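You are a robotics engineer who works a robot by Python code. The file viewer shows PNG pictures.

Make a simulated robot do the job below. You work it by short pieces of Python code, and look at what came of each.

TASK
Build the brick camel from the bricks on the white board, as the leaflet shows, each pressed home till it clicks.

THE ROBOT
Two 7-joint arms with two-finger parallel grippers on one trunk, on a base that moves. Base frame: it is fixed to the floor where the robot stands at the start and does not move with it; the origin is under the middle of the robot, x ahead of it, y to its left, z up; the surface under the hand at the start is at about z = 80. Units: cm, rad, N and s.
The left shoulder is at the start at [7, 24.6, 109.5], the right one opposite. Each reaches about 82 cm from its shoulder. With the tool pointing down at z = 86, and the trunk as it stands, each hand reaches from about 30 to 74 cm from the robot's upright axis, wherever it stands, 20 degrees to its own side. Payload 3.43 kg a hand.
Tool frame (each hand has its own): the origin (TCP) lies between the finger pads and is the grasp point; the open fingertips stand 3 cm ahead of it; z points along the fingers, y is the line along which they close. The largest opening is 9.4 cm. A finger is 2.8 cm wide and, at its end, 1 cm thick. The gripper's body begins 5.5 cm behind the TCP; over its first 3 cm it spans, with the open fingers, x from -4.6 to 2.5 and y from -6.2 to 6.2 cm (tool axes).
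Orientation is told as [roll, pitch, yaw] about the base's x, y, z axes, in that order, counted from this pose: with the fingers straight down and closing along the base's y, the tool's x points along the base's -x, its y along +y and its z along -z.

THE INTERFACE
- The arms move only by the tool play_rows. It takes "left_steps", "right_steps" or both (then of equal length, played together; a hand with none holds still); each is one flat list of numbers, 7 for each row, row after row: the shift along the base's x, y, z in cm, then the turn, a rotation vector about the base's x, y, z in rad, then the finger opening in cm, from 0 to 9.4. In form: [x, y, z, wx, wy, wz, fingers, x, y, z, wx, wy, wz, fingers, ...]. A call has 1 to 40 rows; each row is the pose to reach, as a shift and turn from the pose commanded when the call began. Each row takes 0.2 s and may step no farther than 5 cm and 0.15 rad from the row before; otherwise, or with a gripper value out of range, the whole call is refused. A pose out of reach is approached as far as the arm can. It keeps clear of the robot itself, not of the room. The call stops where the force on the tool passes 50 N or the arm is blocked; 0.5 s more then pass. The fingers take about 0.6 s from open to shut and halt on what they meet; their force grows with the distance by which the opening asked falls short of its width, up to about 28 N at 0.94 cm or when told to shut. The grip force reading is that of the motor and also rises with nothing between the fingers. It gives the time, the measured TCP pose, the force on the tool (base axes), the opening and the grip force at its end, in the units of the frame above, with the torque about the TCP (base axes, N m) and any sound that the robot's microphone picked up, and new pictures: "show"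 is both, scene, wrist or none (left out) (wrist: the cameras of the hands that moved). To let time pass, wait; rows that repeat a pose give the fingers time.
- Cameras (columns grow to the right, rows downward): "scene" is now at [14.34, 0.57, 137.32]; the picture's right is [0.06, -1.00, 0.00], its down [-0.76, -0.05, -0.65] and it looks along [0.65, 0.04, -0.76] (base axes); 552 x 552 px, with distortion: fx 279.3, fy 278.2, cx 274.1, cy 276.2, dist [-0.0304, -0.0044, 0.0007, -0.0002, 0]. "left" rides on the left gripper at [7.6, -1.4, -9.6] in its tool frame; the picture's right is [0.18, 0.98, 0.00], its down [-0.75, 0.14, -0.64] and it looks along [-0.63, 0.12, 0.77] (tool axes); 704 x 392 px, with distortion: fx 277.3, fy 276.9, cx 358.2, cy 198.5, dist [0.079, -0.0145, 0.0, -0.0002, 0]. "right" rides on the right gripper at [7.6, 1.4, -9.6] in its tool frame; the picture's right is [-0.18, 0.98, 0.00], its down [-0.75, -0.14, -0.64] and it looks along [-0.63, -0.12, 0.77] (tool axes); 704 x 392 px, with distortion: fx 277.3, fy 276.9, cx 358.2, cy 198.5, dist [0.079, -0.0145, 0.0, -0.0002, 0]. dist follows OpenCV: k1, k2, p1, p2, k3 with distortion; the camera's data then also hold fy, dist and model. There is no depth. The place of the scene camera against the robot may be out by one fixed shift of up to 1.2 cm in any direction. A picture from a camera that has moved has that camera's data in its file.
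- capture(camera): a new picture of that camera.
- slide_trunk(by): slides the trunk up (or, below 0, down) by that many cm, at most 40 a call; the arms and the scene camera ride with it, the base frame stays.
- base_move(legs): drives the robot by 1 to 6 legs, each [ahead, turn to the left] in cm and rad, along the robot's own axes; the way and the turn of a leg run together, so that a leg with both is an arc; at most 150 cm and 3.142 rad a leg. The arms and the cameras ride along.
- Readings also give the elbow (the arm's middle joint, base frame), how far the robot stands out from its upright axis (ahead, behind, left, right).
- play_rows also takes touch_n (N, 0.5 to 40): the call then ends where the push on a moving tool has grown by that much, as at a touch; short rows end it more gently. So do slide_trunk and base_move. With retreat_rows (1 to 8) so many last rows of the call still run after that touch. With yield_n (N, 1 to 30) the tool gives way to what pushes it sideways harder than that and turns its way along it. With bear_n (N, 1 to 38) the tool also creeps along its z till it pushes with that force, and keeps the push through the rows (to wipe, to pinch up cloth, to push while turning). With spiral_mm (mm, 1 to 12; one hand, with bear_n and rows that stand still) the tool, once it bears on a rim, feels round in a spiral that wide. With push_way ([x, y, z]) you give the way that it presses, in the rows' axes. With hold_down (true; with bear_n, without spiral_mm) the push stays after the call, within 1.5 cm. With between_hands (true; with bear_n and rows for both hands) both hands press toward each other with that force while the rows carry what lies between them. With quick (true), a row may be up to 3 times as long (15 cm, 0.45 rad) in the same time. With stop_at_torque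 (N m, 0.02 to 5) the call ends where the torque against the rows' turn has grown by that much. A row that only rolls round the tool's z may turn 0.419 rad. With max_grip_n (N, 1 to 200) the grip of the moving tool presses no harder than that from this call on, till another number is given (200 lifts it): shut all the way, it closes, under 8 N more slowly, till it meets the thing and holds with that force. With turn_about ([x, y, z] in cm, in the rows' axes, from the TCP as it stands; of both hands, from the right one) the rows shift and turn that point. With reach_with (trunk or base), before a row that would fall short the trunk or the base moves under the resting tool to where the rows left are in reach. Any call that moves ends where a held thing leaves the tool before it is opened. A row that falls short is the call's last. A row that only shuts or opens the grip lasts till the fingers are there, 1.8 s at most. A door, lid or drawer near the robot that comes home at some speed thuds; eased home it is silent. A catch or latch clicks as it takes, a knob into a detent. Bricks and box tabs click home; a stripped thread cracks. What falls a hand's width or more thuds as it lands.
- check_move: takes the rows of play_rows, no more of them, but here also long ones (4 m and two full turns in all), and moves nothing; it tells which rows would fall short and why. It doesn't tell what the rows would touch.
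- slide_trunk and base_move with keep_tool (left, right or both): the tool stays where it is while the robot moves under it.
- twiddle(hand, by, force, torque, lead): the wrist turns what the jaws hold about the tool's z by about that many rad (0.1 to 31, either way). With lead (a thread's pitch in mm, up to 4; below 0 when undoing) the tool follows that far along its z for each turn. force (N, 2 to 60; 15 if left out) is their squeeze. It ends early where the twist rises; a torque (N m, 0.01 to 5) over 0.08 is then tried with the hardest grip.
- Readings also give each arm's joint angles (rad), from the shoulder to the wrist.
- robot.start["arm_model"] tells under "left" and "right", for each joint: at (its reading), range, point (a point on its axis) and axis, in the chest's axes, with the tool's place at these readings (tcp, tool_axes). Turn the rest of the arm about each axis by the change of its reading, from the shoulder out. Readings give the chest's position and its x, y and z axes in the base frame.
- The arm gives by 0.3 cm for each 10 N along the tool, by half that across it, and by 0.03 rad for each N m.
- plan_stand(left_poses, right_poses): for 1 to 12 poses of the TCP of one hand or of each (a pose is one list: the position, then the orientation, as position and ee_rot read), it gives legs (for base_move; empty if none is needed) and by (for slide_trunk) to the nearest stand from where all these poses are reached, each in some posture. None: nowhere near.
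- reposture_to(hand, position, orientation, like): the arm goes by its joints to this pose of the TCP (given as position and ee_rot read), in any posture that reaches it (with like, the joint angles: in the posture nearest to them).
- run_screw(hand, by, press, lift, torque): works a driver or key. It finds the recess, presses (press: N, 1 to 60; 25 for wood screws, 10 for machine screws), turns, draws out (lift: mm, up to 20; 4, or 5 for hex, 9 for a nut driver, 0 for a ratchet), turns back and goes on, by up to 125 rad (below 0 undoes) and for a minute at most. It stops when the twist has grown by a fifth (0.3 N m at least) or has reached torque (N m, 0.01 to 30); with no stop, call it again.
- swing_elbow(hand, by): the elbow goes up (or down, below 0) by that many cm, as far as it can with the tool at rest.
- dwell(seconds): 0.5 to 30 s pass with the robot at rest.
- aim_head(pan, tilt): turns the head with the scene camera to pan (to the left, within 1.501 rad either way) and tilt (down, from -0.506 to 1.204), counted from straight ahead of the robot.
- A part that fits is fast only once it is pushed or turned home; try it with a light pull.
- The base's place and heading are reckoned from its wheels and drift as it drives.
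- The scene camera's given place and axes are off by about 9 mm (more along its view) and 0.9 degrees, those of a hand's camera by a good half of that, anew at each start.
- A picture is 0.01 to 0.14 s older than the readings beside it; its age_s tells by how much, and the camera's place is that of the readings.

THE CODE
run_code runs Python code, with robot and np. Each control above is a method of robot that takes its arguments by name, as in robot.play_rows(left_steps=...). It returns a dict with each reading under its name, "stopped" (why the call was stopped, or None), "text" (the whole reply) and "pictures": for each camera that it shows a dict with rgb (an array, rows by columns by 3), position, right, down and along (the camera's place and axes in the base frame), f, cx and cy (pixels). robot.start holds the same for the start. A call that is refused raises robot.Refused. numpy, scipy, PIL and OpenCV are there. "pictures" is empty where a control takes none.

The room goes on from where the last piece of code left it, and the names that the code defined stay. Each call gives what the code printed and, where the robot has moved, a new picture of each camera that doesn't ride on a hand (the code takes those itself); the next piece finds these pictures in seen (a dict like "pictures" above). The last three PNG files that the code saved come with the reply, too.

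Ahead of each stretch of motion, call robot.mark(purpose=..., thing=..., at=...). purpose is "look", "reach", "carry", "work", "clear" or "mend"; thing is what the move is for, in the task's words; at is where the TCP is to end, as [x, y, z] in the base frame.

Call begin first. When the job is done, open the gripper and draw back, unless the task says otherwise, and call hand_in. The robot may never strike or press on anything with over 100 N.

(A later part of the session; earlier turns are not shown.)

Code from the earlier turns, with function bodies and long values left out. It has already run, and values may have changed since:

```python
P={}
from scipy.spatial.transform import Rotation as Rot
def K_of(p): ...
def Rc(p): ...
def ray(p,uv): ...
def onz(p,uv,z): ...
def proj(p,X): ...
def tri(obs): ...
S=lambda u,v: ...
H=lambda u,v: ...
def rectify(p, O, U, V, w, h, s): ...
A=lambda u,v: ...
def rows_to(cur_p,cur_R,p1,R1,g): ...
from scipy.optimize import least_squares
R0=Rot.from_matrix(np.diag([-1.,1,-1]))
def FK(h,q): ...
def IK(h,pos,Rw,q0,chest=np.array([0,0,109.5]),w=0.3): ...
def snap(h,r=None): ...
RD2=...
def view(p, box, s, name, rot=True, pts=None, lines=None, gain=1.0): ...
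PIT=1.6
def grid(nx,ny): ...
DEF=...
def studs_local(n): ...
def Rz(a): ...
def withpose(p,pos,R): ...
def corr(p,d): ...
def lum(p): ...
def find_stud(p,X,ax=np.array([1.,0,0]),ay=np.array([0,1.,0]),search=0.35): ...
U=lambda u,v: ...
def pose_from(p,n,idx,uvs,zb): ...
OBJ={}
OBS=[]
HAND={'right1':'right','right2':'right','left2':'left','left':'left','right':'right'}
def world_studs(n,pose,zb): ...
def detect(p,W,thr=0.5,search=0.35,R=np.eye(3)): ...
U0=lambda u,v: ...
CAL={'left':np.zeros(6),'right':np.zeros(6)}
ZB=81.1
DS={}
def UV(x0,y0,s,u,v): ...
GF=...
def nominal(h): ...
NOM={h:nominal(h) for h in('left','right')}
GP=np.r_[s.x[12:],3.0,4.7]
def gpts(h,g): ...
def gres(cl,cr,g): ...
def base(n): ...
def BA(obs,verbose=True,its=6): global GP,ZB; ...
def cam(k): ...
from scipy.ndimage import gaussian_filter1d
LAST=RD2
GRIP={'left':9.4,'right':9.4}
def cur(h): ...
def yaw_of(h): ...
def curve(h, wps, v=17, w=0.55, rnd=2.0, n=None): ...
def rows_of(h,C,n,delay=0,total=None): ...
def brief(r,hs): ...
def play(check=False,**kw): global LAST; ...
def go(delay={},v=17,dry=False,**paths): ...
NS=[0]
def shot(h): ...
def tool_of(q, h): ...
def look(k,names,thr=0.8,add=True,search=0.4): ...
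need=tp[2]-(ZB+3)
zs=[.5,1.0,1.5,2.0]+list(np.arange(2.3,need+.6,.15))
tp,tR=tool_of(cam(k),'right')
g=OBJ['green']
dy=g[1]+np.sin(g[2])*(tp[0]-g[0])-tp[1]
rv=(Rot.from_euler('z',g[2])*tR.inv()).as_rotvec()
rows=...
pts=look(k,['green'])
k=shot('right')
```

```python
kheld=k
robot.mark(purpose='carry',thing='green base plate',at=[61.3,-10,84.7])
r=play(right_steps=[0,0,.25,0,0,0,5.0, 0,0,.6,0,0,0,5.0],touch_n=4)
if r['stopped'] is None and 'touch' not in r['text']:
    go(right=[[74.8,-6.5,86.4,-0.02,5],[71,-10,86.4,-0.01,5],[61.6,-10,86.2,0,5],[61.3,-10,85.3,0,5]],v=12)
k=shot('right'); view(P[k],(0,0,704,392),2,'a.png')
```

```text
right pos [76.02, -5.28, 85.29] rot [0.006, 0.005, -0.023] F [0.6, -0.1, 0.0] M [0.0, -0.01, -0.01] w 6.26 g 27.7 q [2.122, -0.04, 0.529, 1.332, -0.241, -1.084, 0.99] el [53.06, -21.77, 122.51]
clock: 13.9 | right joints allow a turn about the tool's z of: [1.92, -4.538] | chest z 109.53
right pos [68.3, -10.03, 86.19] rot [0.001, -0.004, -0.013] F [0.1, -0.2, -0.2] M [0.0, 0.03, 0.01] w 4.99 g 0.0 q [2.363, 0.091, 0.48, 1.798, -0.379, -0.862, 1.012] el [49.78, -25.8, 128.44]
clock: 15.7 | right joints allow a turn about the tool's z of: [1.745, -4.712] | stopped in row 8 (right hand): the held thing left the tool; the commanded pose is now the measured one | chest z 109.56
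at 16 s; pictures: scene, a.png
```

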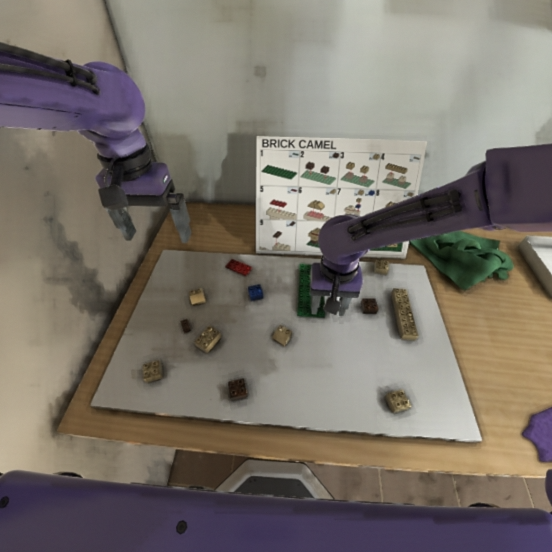

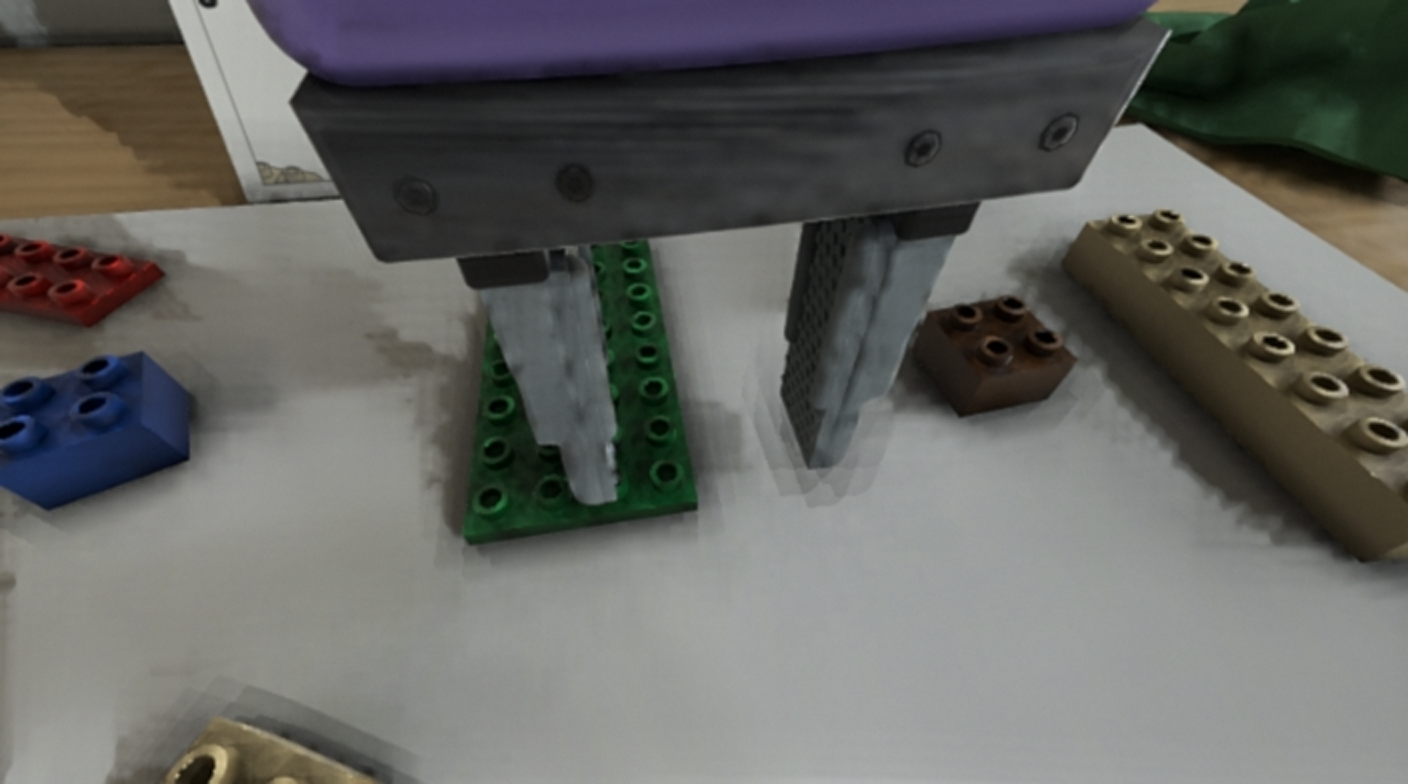

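```python
q=cam(k)
OBJ['green#2']=pose_from(q,'green',[0,3,12],[U(666,472),U(491,498),U(648,353)],ZB)[0]; print(OBJ['green#2'])
pts=look(k,['green#2','long','brown2','blue','red'],thr=.85); BA(OBS,verbose=False); print(OBJ['green#2'],ZB,tool_of(cam(k),'right')[0],DS[k])
view(P[k],(0,0,704,392),2,'a.png',pts=pts)
n=corr(NOM['right'],CAL['right'])
w=6.26/2-.035
tips=proj(n,[[1.323,w,2.987],[1.323,-w,2.987],[-1.323,-w,2.987]])
view(P[kheld],(260,170,450,270),8,'b.png',pts=tips,gain=1.5)
w=4.99/2-.035
tips=proj(n,[[1.323,w,2.987],[1.323,-w,2.987],[-1.323,-w,2.987]])
view(P[k],(260,170,450,270),8,'c.png',pts=tips,gain=1.5)
```

```text
[75.39  -6.696 -0.033]
green#2 12 [75.41  -6.675 -0.031] rms 0.26
long 13 [ 69.239 -27.516  -0.043] rms 0.29
brown2 4 [ 70.671 -19.911   0.054] rms 0.19
blue 4 [72.982  6.771  0.339] rms 0.07
red 5 [81.47  12.217  1.146] rms 0.09
[75.369 -6.645 -0.03 ] 81.27995055171 [68.256 -9.943 86.259] [-0.009 -0.038 -0.119 -0.     0.    -0.001]
at 16 s; pictures: a.png, b.png, c.png
```

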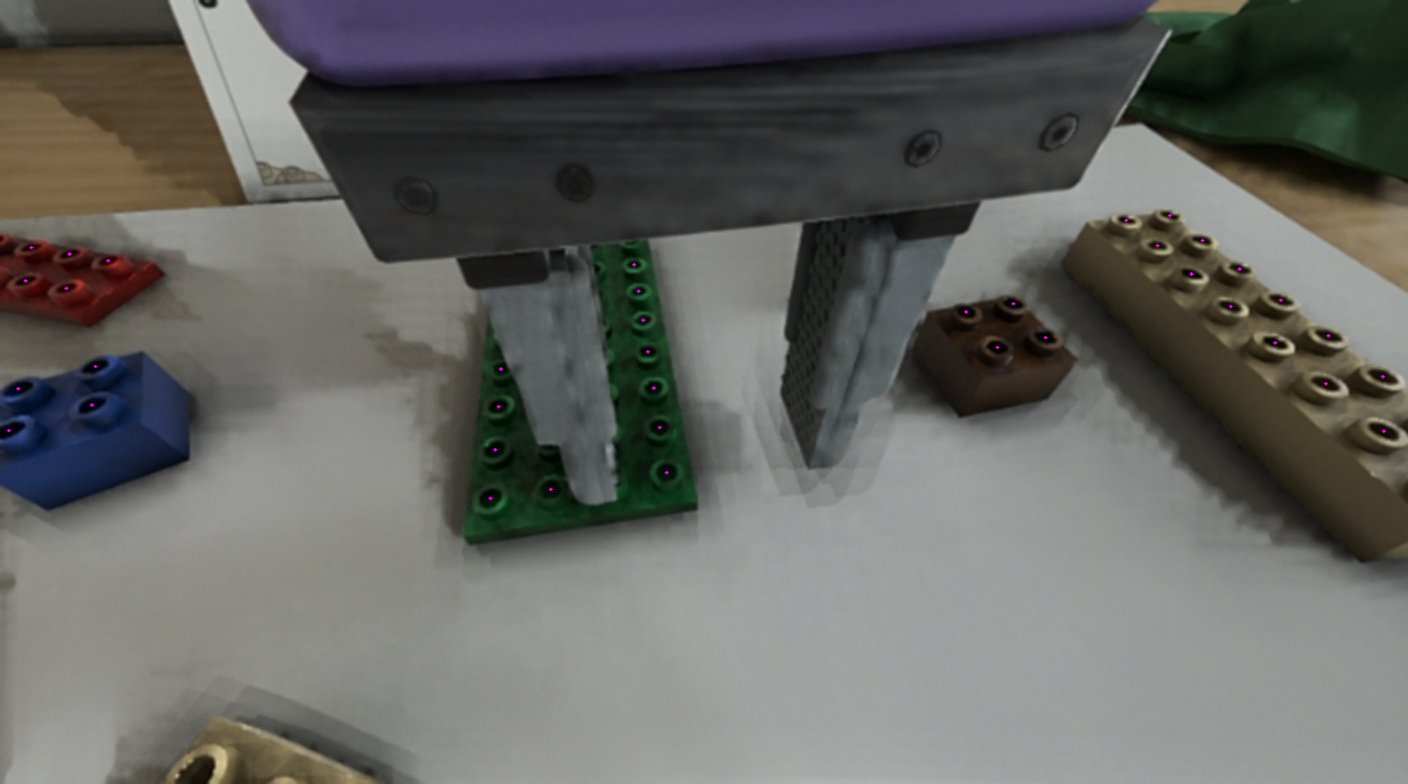

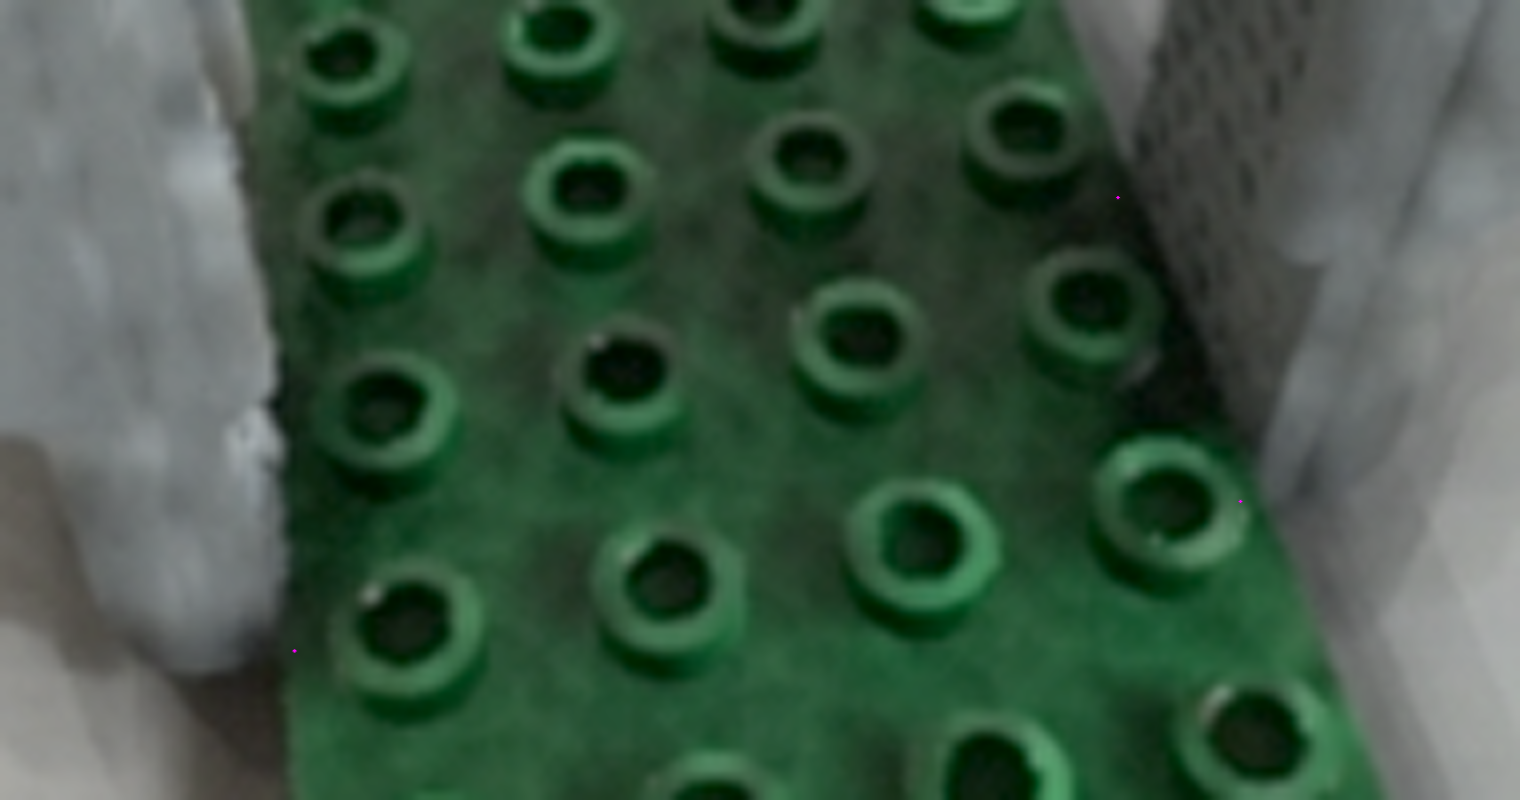

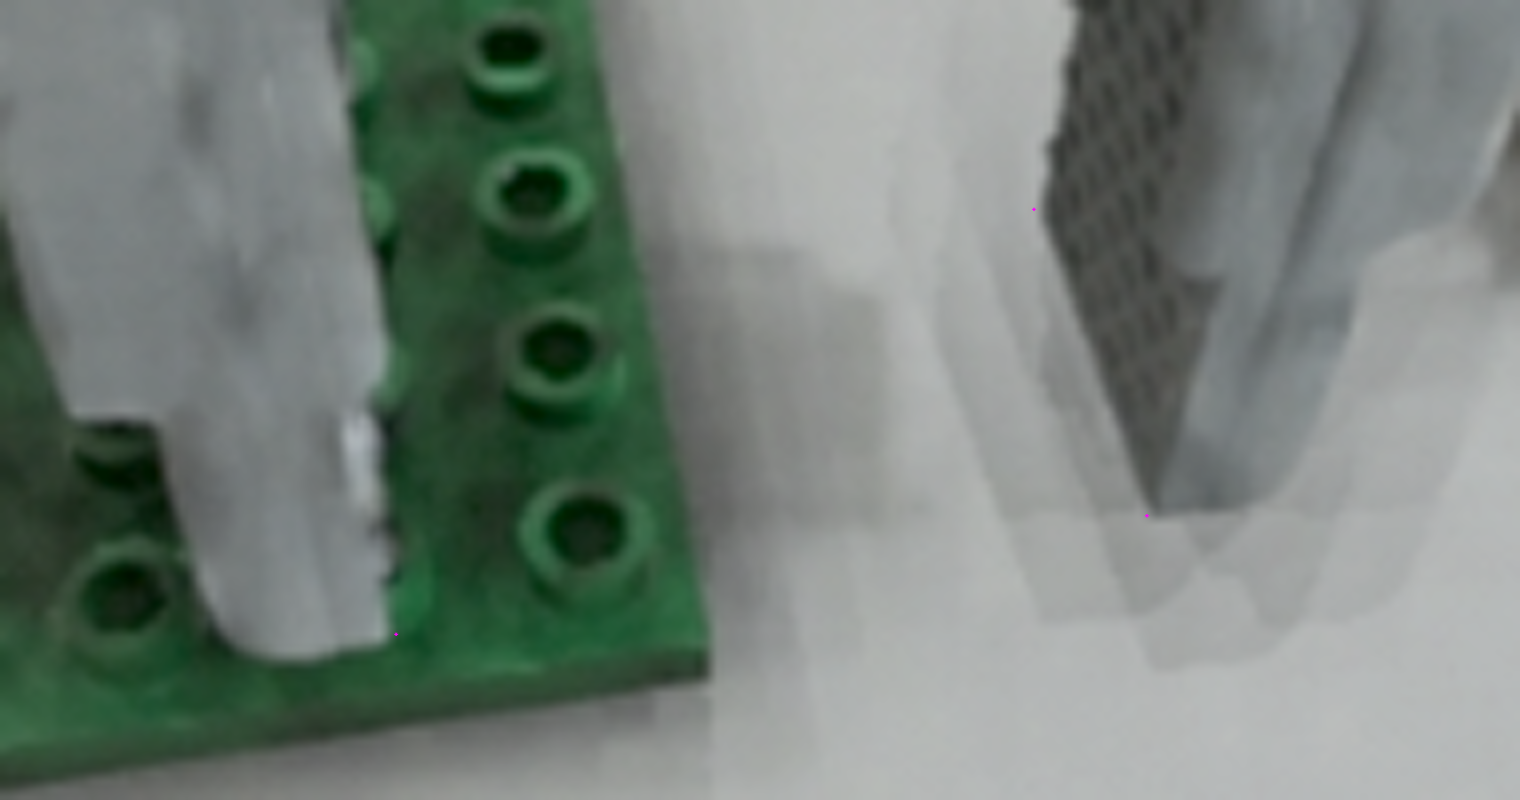

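```python
TIPX=[('right',4.99,[UV(260,170,8,388,633),UV(260,170,8,1154,517),UV(260,170,8,1040,213)])]
_gres=gres
def gres(cl,cr,g):
    out=[np.concatenate([((proj(corr(NOM[h],c),gpts(h,g))-GF[h])/np.array([.7]*4+[1]*2+[.4]*3)[:,None]).ravel() for h,c in(('left',cl),('right',cr))]),[(g[0]-2.3)/.5,(g[5]+5.5)/.3,(g[7]-3)/.05,(g[8]-4.7)/.15]]
    for h,w,uv in TIPX:
        g2=g.copy(); g2[8]+=(w-9.4)/2
        out.append(((proj(corr(NOM[h],cl if h=='left' else cr),gpts(h,g2)[6:])-uv)/.3).ravel())
    return np.concatenate(out)
BA(OBS,verbose=False); print(ZB,CAL,GP,tool_of(cam('r2'),'right')[0][2]-3.47-ZB)
g=OBJ['green#2']; print(g)
robot.mark(purpose='mend',thing='green base plate',at=[g[0],g[1],ZB+3])
go(right=[[69,-9.3,86.8,-.02,7.6],[g[0]-.3,g[1],86.6,g[2],7.6],[g[0],g[1],ZB+3.7,g[2],7.6]],v=12)
k=shot('right'); pts=look(k,['green#2']); BA(OBS,verbose=False); tp,tR=tool_of(cam(k),'right'); print(ZB,tp,tR.as_rotvec(),OBJ['green#2'])
view(P[k],(150,80,550,392),3,'a.png',pts=pts)
```

```text
81.46898533231342 {'left': array([-0.099,  0.369, -1.084,  0.003, -0.003, -0.003]), 'right': array([ 0.278, -0.682, -0.771, -0.005,  0.009, -0.006])} [ 2.348  3.929  2.155 -6.253  4.665 -5.435  1.337  3.007  4.746] 3.1032389101060716
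[75.249 -6.616 -0.028]
right pos [75.2, -6.61, 85.2] rot [-0.004, 0.001, -0.029] F [-0.3, 0.1, 0.2] M [-0.02, 0.02, 0.0] w 7.6 g 0.1 q [2.155, -0.017, 0.511, 1.403, -0.262, -1.045, 0.988] el [52.83, -22.49, 123.18]
clock: 17.4 | right joints allow a turn about the tool's z of: [1.92, -4.538] | chest z 109.5
green#2 40 [75.247 -6.475 -0.028] rms 0.19
81.470978696342 [75.135 -6.443 85.245] [-0.003  0.002 -0.03 ] [75.251 -6.593 -0.028]
at 17 s; pictures: scene, a.png
```

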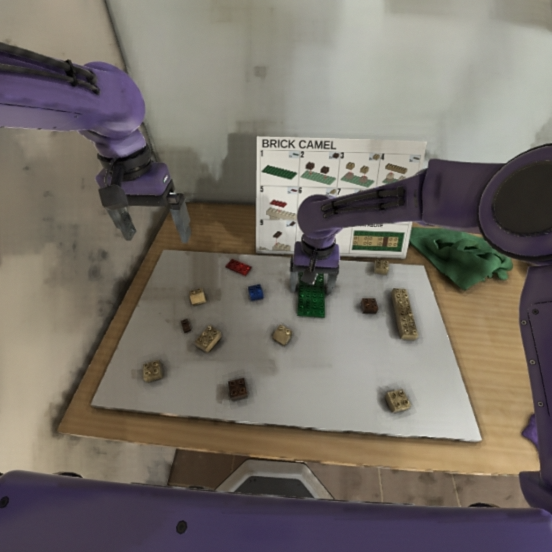

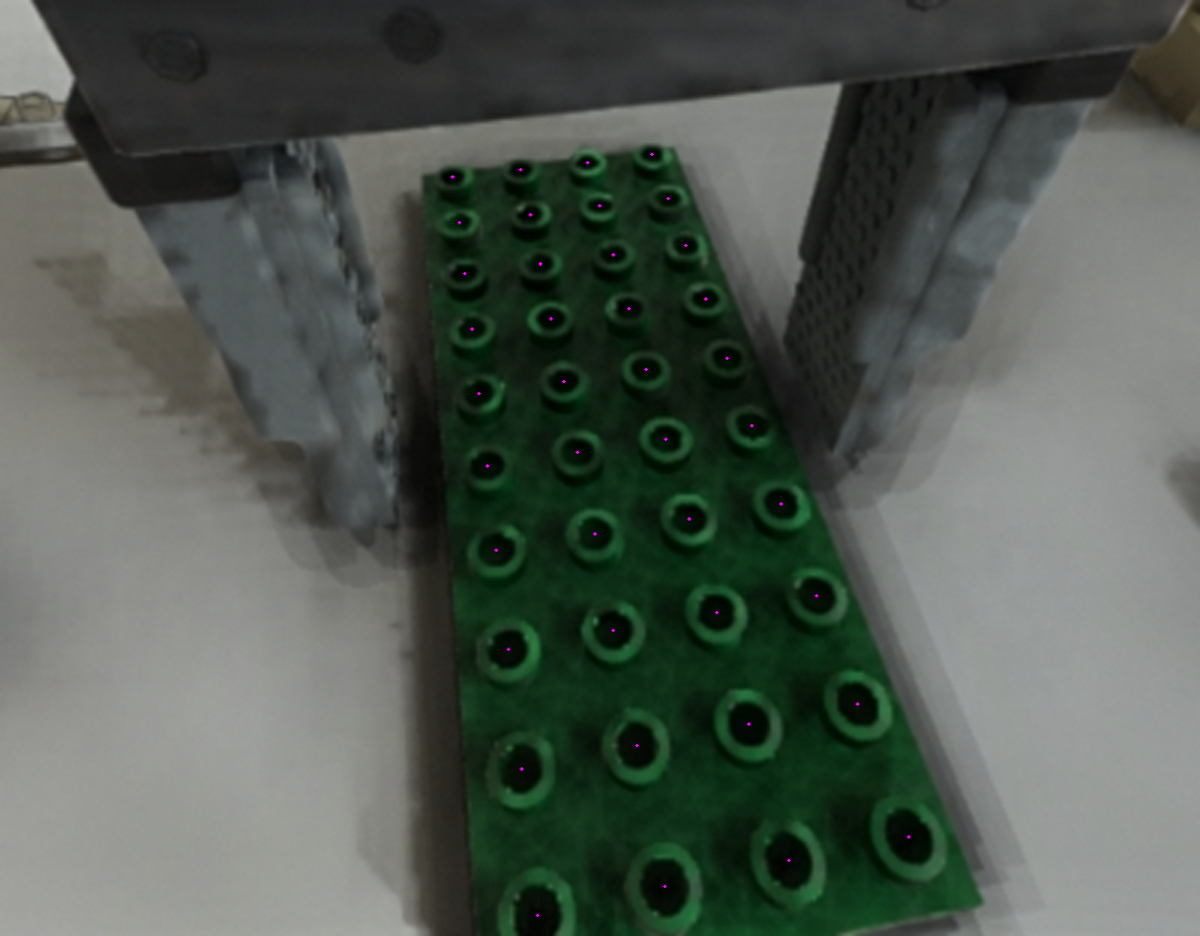

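```python
M0=R0.as_matrix()
def hcam(k):
    # the picture's camera in the hand frame (origin TCP; x ahead, y left, z up when the hand points down)
    h=HAND[k]; n=corr(NOM[h],CAL[h]); lum(P[k]); return withpose(P[k],M0@n['position'],Rc(n)@M0.T)
def held_pts(n,x,L=None): return (studs_local(base(n)) if L is None else L)@(Rot.from_rotvec([x[3],x[4],0])*Rot.from_euler('z',x[5])).as_matrix().T+x[:3]
def fit_held(k,n,x0,sig,thr=.8,search=.45,quiet=False):
    q=hcam(k); x=np.array(x0,float)
    for it in range(3):
        D=detect(q,held_pts(n,x),thr=thr,search=search if it==0 else .12)
        idx=[d[0] for d in D]; uv=np.array([d[1] for d in D])
        if len(D)<2: print('held: not seen',len(D)); return None,[]
        s=least_squares(lambda x:np.r_[(proj(q,held_pts(n,x)[idx])-uv).ravel()/.2,(x-x0)/np.array(sig)],x,loss='soft_l1',f_scale=3); x=s.x
    if not quiet: print('held',n,len(D),x,'rms',(np.sqrt(np.mean(s.fun[:-6]**2))*.2).round(2))
    return x,list(uv)
g=OBJ['green#2']; dy=g[1]-tp[1]
rows=[]
for z in [.2,.4,.5,.6,.7,.8,.9,1.0,1.1]: rows+=[0,dy*min(1,z/.4),-z,0.001*min(1,z/.4),0,0,7.6]
r=play(right_steps=[float(x) for x in rows],touch_n=2.5)
k=shot('right'); x,_=fit_held(k,'green',[0,0,-3.1,0,0,0],[1,1,1,.1,.1,.1])
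r=play(right_steps=[0,0,0,0,0,0,5.0],max_grip_n=14)
k=shot('right'); x,pts=fit_held(k,'green',x,[1,1,1,.1,.1,.1])
view(P[k],(150,80,550,392),3,'a.png',pts=pts)
```

```text
right pos [75.27, -6.73, 84.65] rot [-0.002, 0.0, -0.029] F [-0.5, 0.2, 0.9] M [0.02, 0.01, 0.01] w 7.6 g 0.1 q [2.145, -0.017, 0.504, 1.401, -0.269, -1.028, 0.981] el [52.99, -22.29, 122.87]
clock: 19.6 | right joints allow a turn about the tool's z of: [1.92, -4.538] | stopped in row 8 (right hand): the force on the tool changed by as much as was asked; the commanded pose now lies on the row's line, as far along as the tool got | chest z 109.49
held green 40 [ 0.061  0.04  -3.197  0.001 -0.001  0.002] rms 0.16
right pos [75.13, -6.71, 84.49] rot [0.0, 0.001, -0.028] F [-0.1, 0.3, 1.3] M [-0.02, -0.06, 0.0] w 6.29 g 12.6 q [2.149, -0.016, 0.503, 1.408, -0.271, -1.025, 0.979] el [52.84, -22.67, 123.17]
clock: 20.5 | right joints allow a turn about the tool's z of: [1.92, -4.538] | chest z 109.5
held green 40 [ 0.16  -0.015 -3.193 -0.003 -0.     0.002] rms 0.1
at 21 s; pictures: scene, a.png
```

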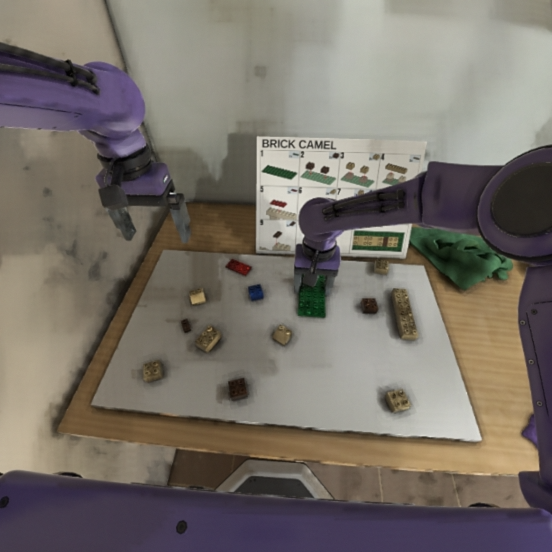

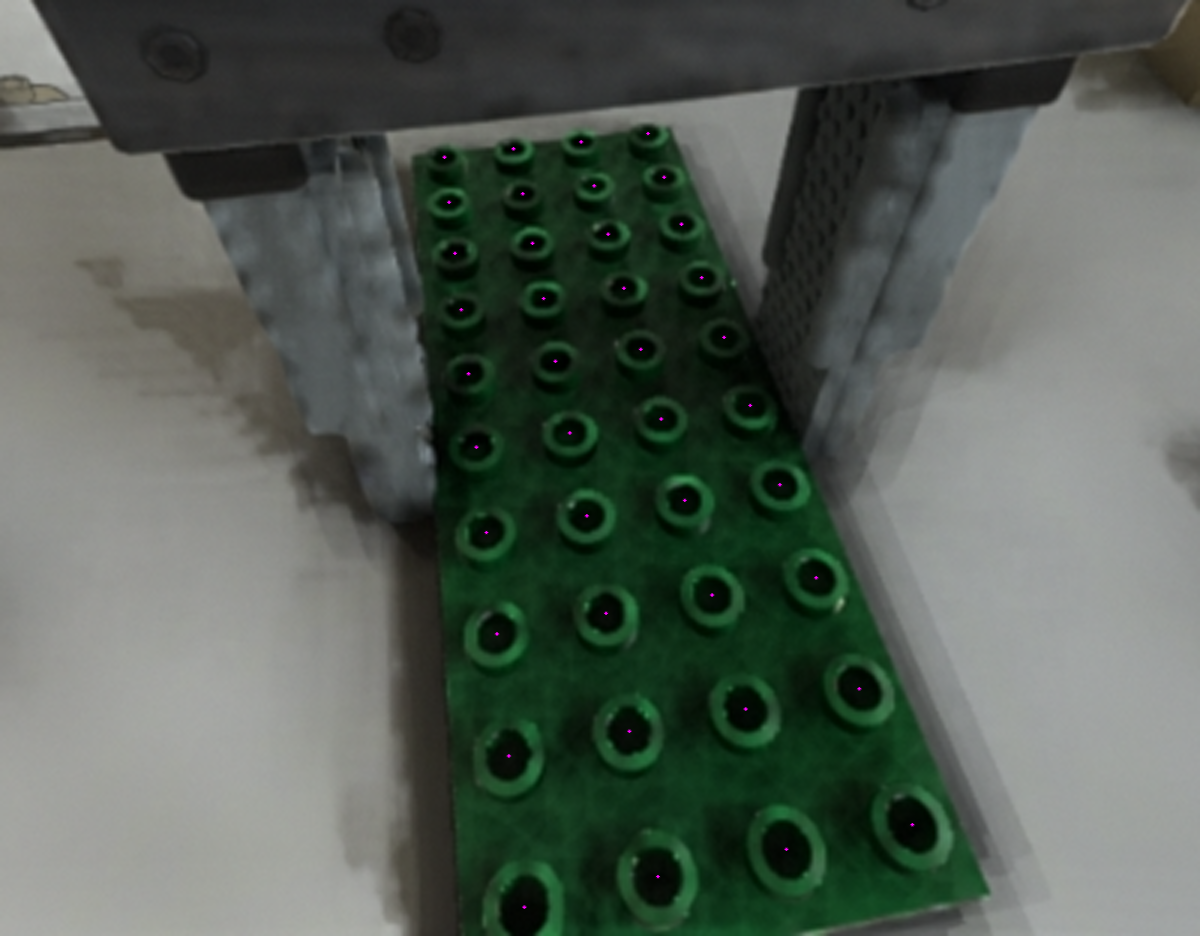

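```python
import time
fit_held(kheld,'green',[.8,0,-3.3,0,0,0],[1,1,1,.1,.1,.1])
def box_edges(n,step=.4):
    nx,ny,hh,_=DEF[base(n)]; a=nx*PIT/2-.01;b=ny*PIT/2-.01; E=[]
    for z in(0,hh):
        for p0,p1 in(((-a,-b),(a,-b)),((-a,b),(a,b)),((-a,-b),(-a,b)),((a,-b),(a,b))):
            m=int(np.hypot(p1[0]-p0[0],p1[1]-p0[1])/step)+1
            E+=[[p0[0]+(p1[0]-p0[0])*t,p0[1]+(p1[1]-p0[1])*t,z] for t in np.linspace(0,1,m)]
    return np.array(E)
robot.mark(purpose='carry',thing='green base plate',at=[62,-10,84.7])
r=play(right_steps=[0,0,.25,0,0,0,5.0, 0,0,.5,0,0,0,5.0])
k=shot('right'); x,pts=fit_held(k,'green',x,[1,1,1,.1,.1,.1])
time.sleep(0.8)
k=shot('right'); x,pts=fit_held(k,'green',x,[1,1,1,.1,.1,.1])
view(P[k],(280,250,500,392),6,'a.png',pts=proj(hcam(k),held_pts('green',x,box_edges('green'))),gain=1.5)
view(P['r4'] ,(430,120,704,300),5,'b.png',gain=1.3)
print([k for k in P])
```

```text
held green 40 [ 0.723 -0.01  -3.258 -0.004 -0.006  0.002] rms 0.1
right pos [75.29, -6.7, 85.03] rot [-0.001, 0.001, -0.028] F [0.7, -0.4, -0.3] M [-0.02, -0.03, -0.01] w 6.25 g 12.8 q [2.154, -0.014, 0.506, 1.405, -0.264, -1.037, 0.981] el [52.52, -22.76, 123.4]
clock: 21.3 | right joints allow a turn about the tool's z of: [1.92, -4.538] | chest z 109.5
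held green 40 [ 0.16  -0.015 -3.193 -0.003 -0.     0.002] rms 0.1
held green 40 [ 0.161 -0.015 -3.193 -0.002 -0.     0.002] rms 0.1
['scene', 'left', 'right', 'right1', 'scene1', 'right2', 'left2', 'r1', 'r2', 'r3', 'r4', 'r5', 'r6', 'r7', 'r8', 'r9', 'r10']
at 21 s; pictures: scene, a.png, b.png
```

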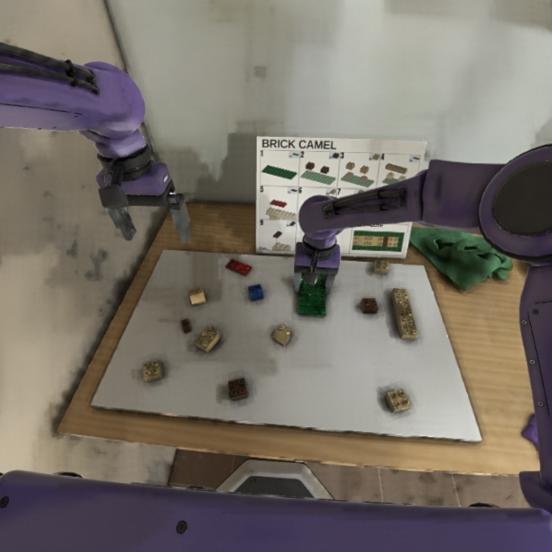

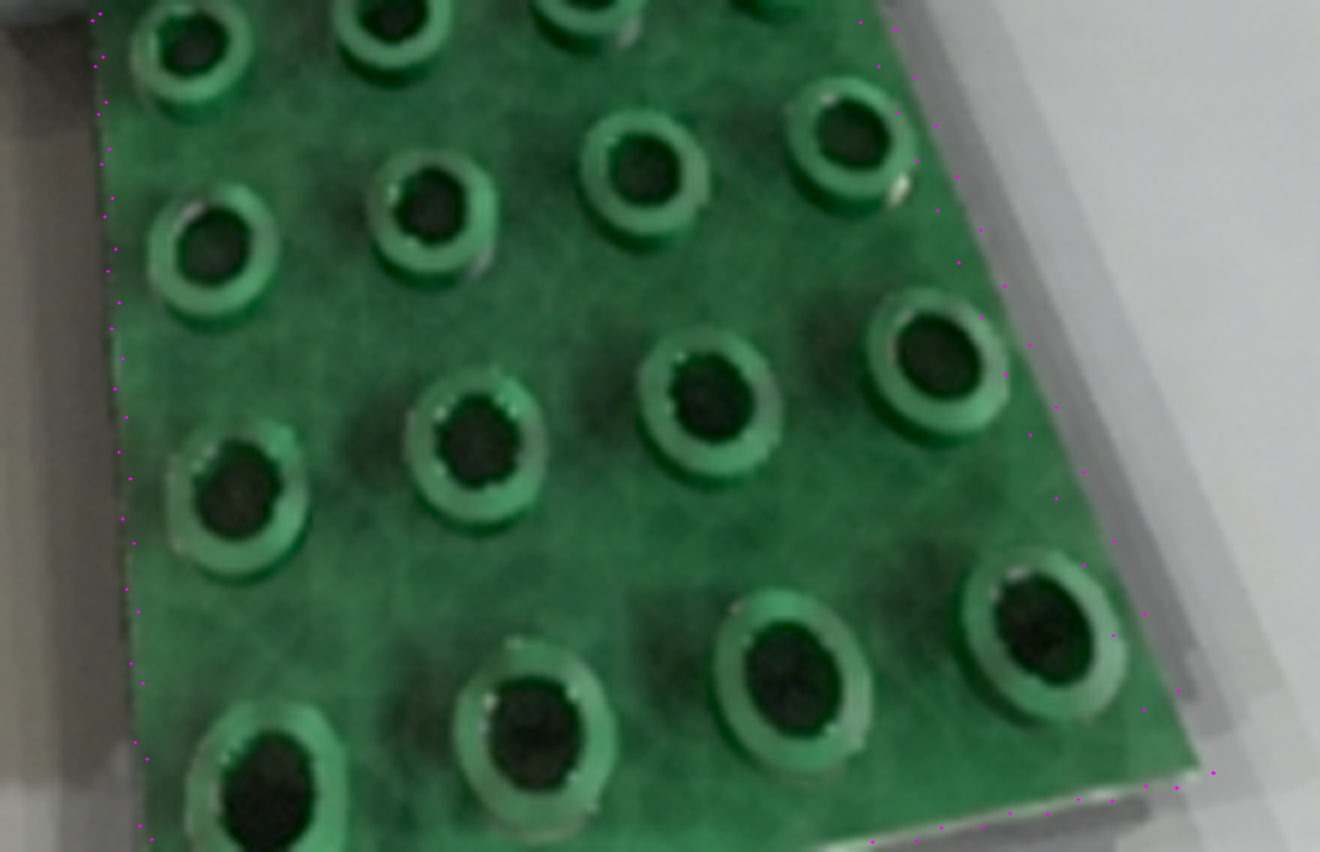

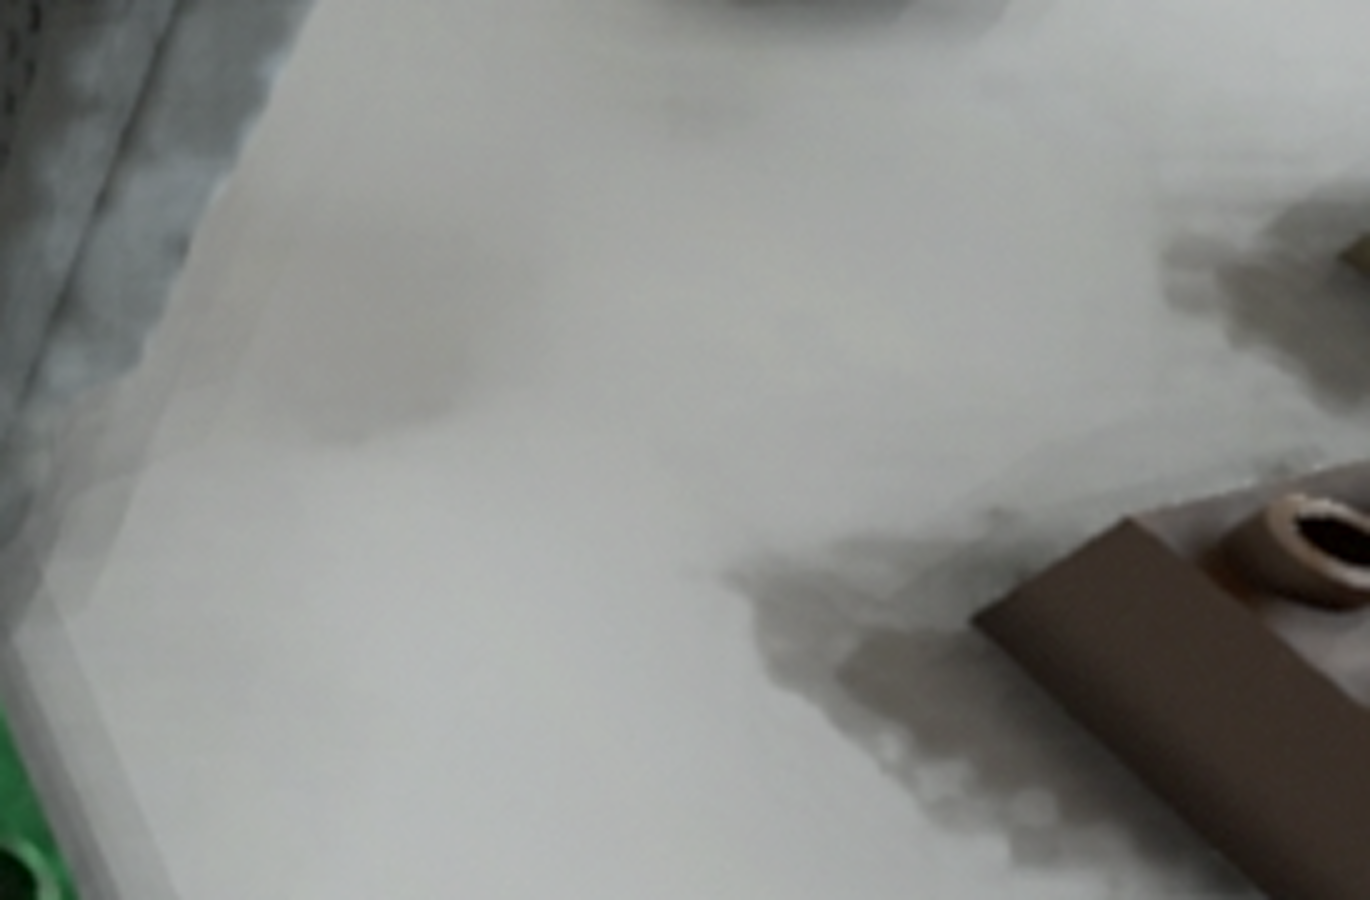

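```python
z=cur('right')[0][2]+.1
go(right=[[72,-9.7,z,-0.015,5],[62,-10,z,0,5]],v=12)
k=shot('right'); x,pts=fit_held(k,'green',x,[1,1,1,.1,.1,.1])
view(P[k],(0,0,704,392),2,'a.png',pts=pts)
```

```text
right pos [61.93, -9.9, 85.08] rot [0.0, -0.001, -0.003] F [0.5, 0.6, -0.9] M [0.02, 0.02, 0.0] w 6.25 g 13.0 q [2.477, 0.04, 0.461, 2.035, -0.405, -0.681, 1.031] el [47.12, -24.12, 130.89]
clock: 23.4 | right joints allow a turn about the tool's z of: [1.571, -4.887] | chest z 109.52
held green 40 [ 0.161 -0.016 -3.195 -0.002 -0.001  0.002] rms 0.11
at 23 s; pictures: scene, a.png
```

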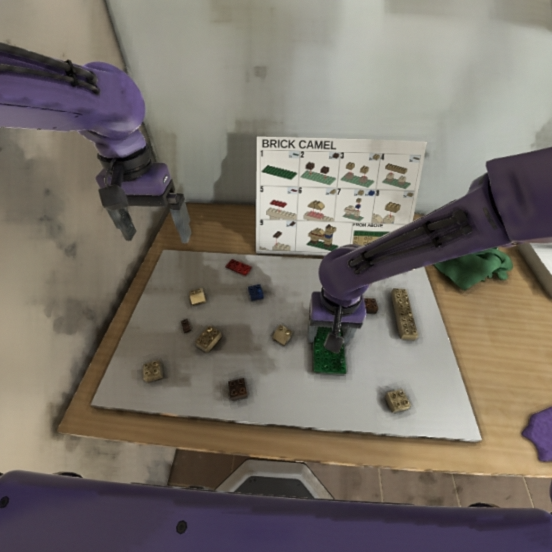

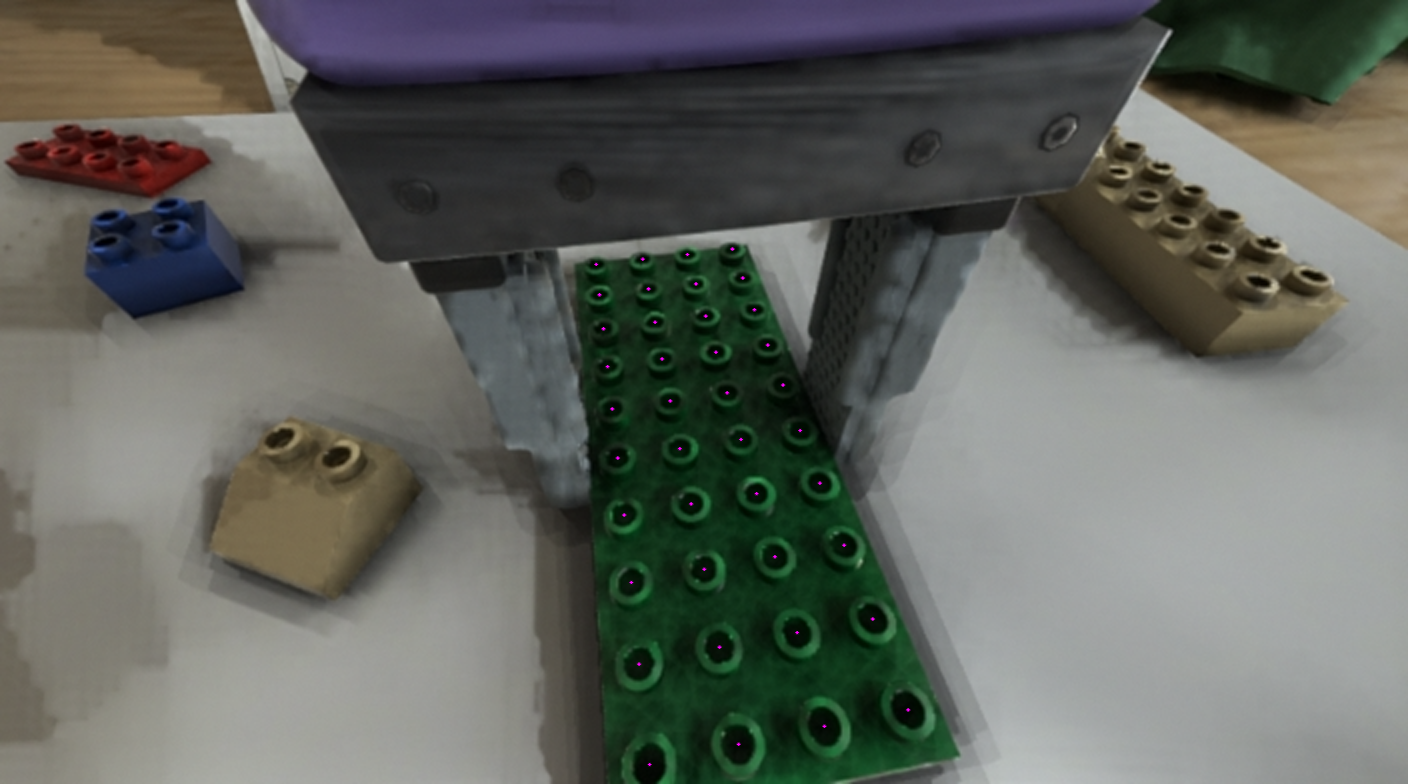

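```python
kk=k; look(kk,['long','blue','slope2']);BA(OBS,verbose=False)
rows=[]
for z in [.15,.3,.4,.5,.6,.7,.8,.9]: rows+=[0,0,-z,0,0,0,5]
r=play(right_steps=rows,touch_n=2)
k=shot('right'); look(k,['long','blue','slope2']); BA(OBS,verbose=False); tp,tR=tool_of(cam(k),'right'); print(tp,ZB)
OBJ['green#3']=np.array([tp[0]+x[0],tp[1]+x[1],tR.as_rotvec()[2]+x[5]])
robot.mark(purpose='clear',thing='green base plate',at=[62,-10,88])
r=play(right_steps=[0,0,.05,0,0,0,7.4])
k=shot('right'); look(k,['green#3','long','blue','slope2']); 
b=OBJ['brown2']; robot.mark(purpose='reach',thing='dark brown 2x2 brick',at=[b[0],b[1],ZB+3.9])
go(right=[[62.3,-10.2,88.5,0,7.4],[b[0]-1,b[1]+.8,89.3,b[2],5.2],[b[0],b[1],87.6,b[2],5.0]])
k=shot('right'); pts=look(k,['brown2','long','tanF']); BA(OBS,verbose=False); tp,tR=tool_of(cam(k),'right'); print(tp,tR.as_rotvec(),OBJ['brown2'])
def wedges(n): return box_edges(n)@Rz(OBJ[n][2]).T+[OBJ[n][0],OBJ[n][1],ZB]
view(P[k],(0,0,704,392),2,'a.png',pts=pts)
view(P[k],(300,130,640,340),4,'b.png',pts=proj(cam(k),np.r_[wedges('brown2'),wedges('long')]),gain=1.4)
```

```text
long 11 [ 69.118 -27.693  -0.035] rms 0.18
blue 4 [72.735  6.835  0.344] rms 0.1
slope2 2 [61.681 -0.068 -0.521] rms 0.02
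right pos [61.86, -9.83, 84.69] rot [0.0, -0.001, -0.003] F [0.5, 0.2, 0.3] M [-0.05, 0.03, 0.01] w 6.25 g 13.3 q [2.464, 0.031, 0.456, 2.032, -0.41, -0.663, 1.03] el [47.64, -24.11, 130.32]
clock: 25.2 | right joints allow a turn about the tool's z of: [1.571, -4.887] | stopped in row 6 (right hand): the force on the tool changed by as much as was asked; the commanded pose now lies on the row's line, as far along as the tool got | chest z 109.51
long 11 [ 69.173 -27.538  -0.035] rms 0.18
blue 4 [72.828  6.973  0.356] rms 0.13
slope2 2 [61.733  0.019 -0.522] rms 0.02
[61.862 -9.852 84.648] 81.46959244151819
right pos [61.89, -10.01, 84.77] rot [0.0, 0.001, -0.003] F [-0.1, 0.1, 0.5] M [-0.01, 0.0, 0.05] w 7.38 g 0.1 q [2.466, 0.031, 0.456, 2.032, -0.408, -0.667, 1.03] el [47.64, -24.11, 130.32]
clock: 25.8 | right joints allow a turn about the tool's z of: [1.571, -4.887] | chest z 109.52
green#3 40 [62.127 -9.975 -0.002] rms 0.35
long 11 [ 69.289 -27.831  -0.034] rms 0.23
blue 4 [73.065  6.944  0.332] rms 0.18
slope2 2 [61.871 -0.058 -0.53 ] rms 0.0
right pos [70.55, -19.77, 87.58] rot [-0.001, -0.003, 0.065] F [0.7, 0.8, -0.4] M [-0.02, 0.02, 0.0] w 5.09 g 0.1 q [2.409, 0.3, 0.349, 1.798, -0.414, -0.925, 0.754] el [48.09, -31.99, 128.51]
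clock: 27.9 | right joints allow a turn about the tool's z of: [2.793, -4.363] | chest z 109.51
brown2 4 [ 70.477 -19.944   0.059] rms 0.06
long 15 [ 69.088 -27.589  -0.036] rms 0.27
tanF not seen 0
[ 70.492 -19.759  87.717] [ 0.    -0.003  0.064] [ 70.566 -19.953   0.061]
at 28 s; pictures: scene, a.png, b.png
```

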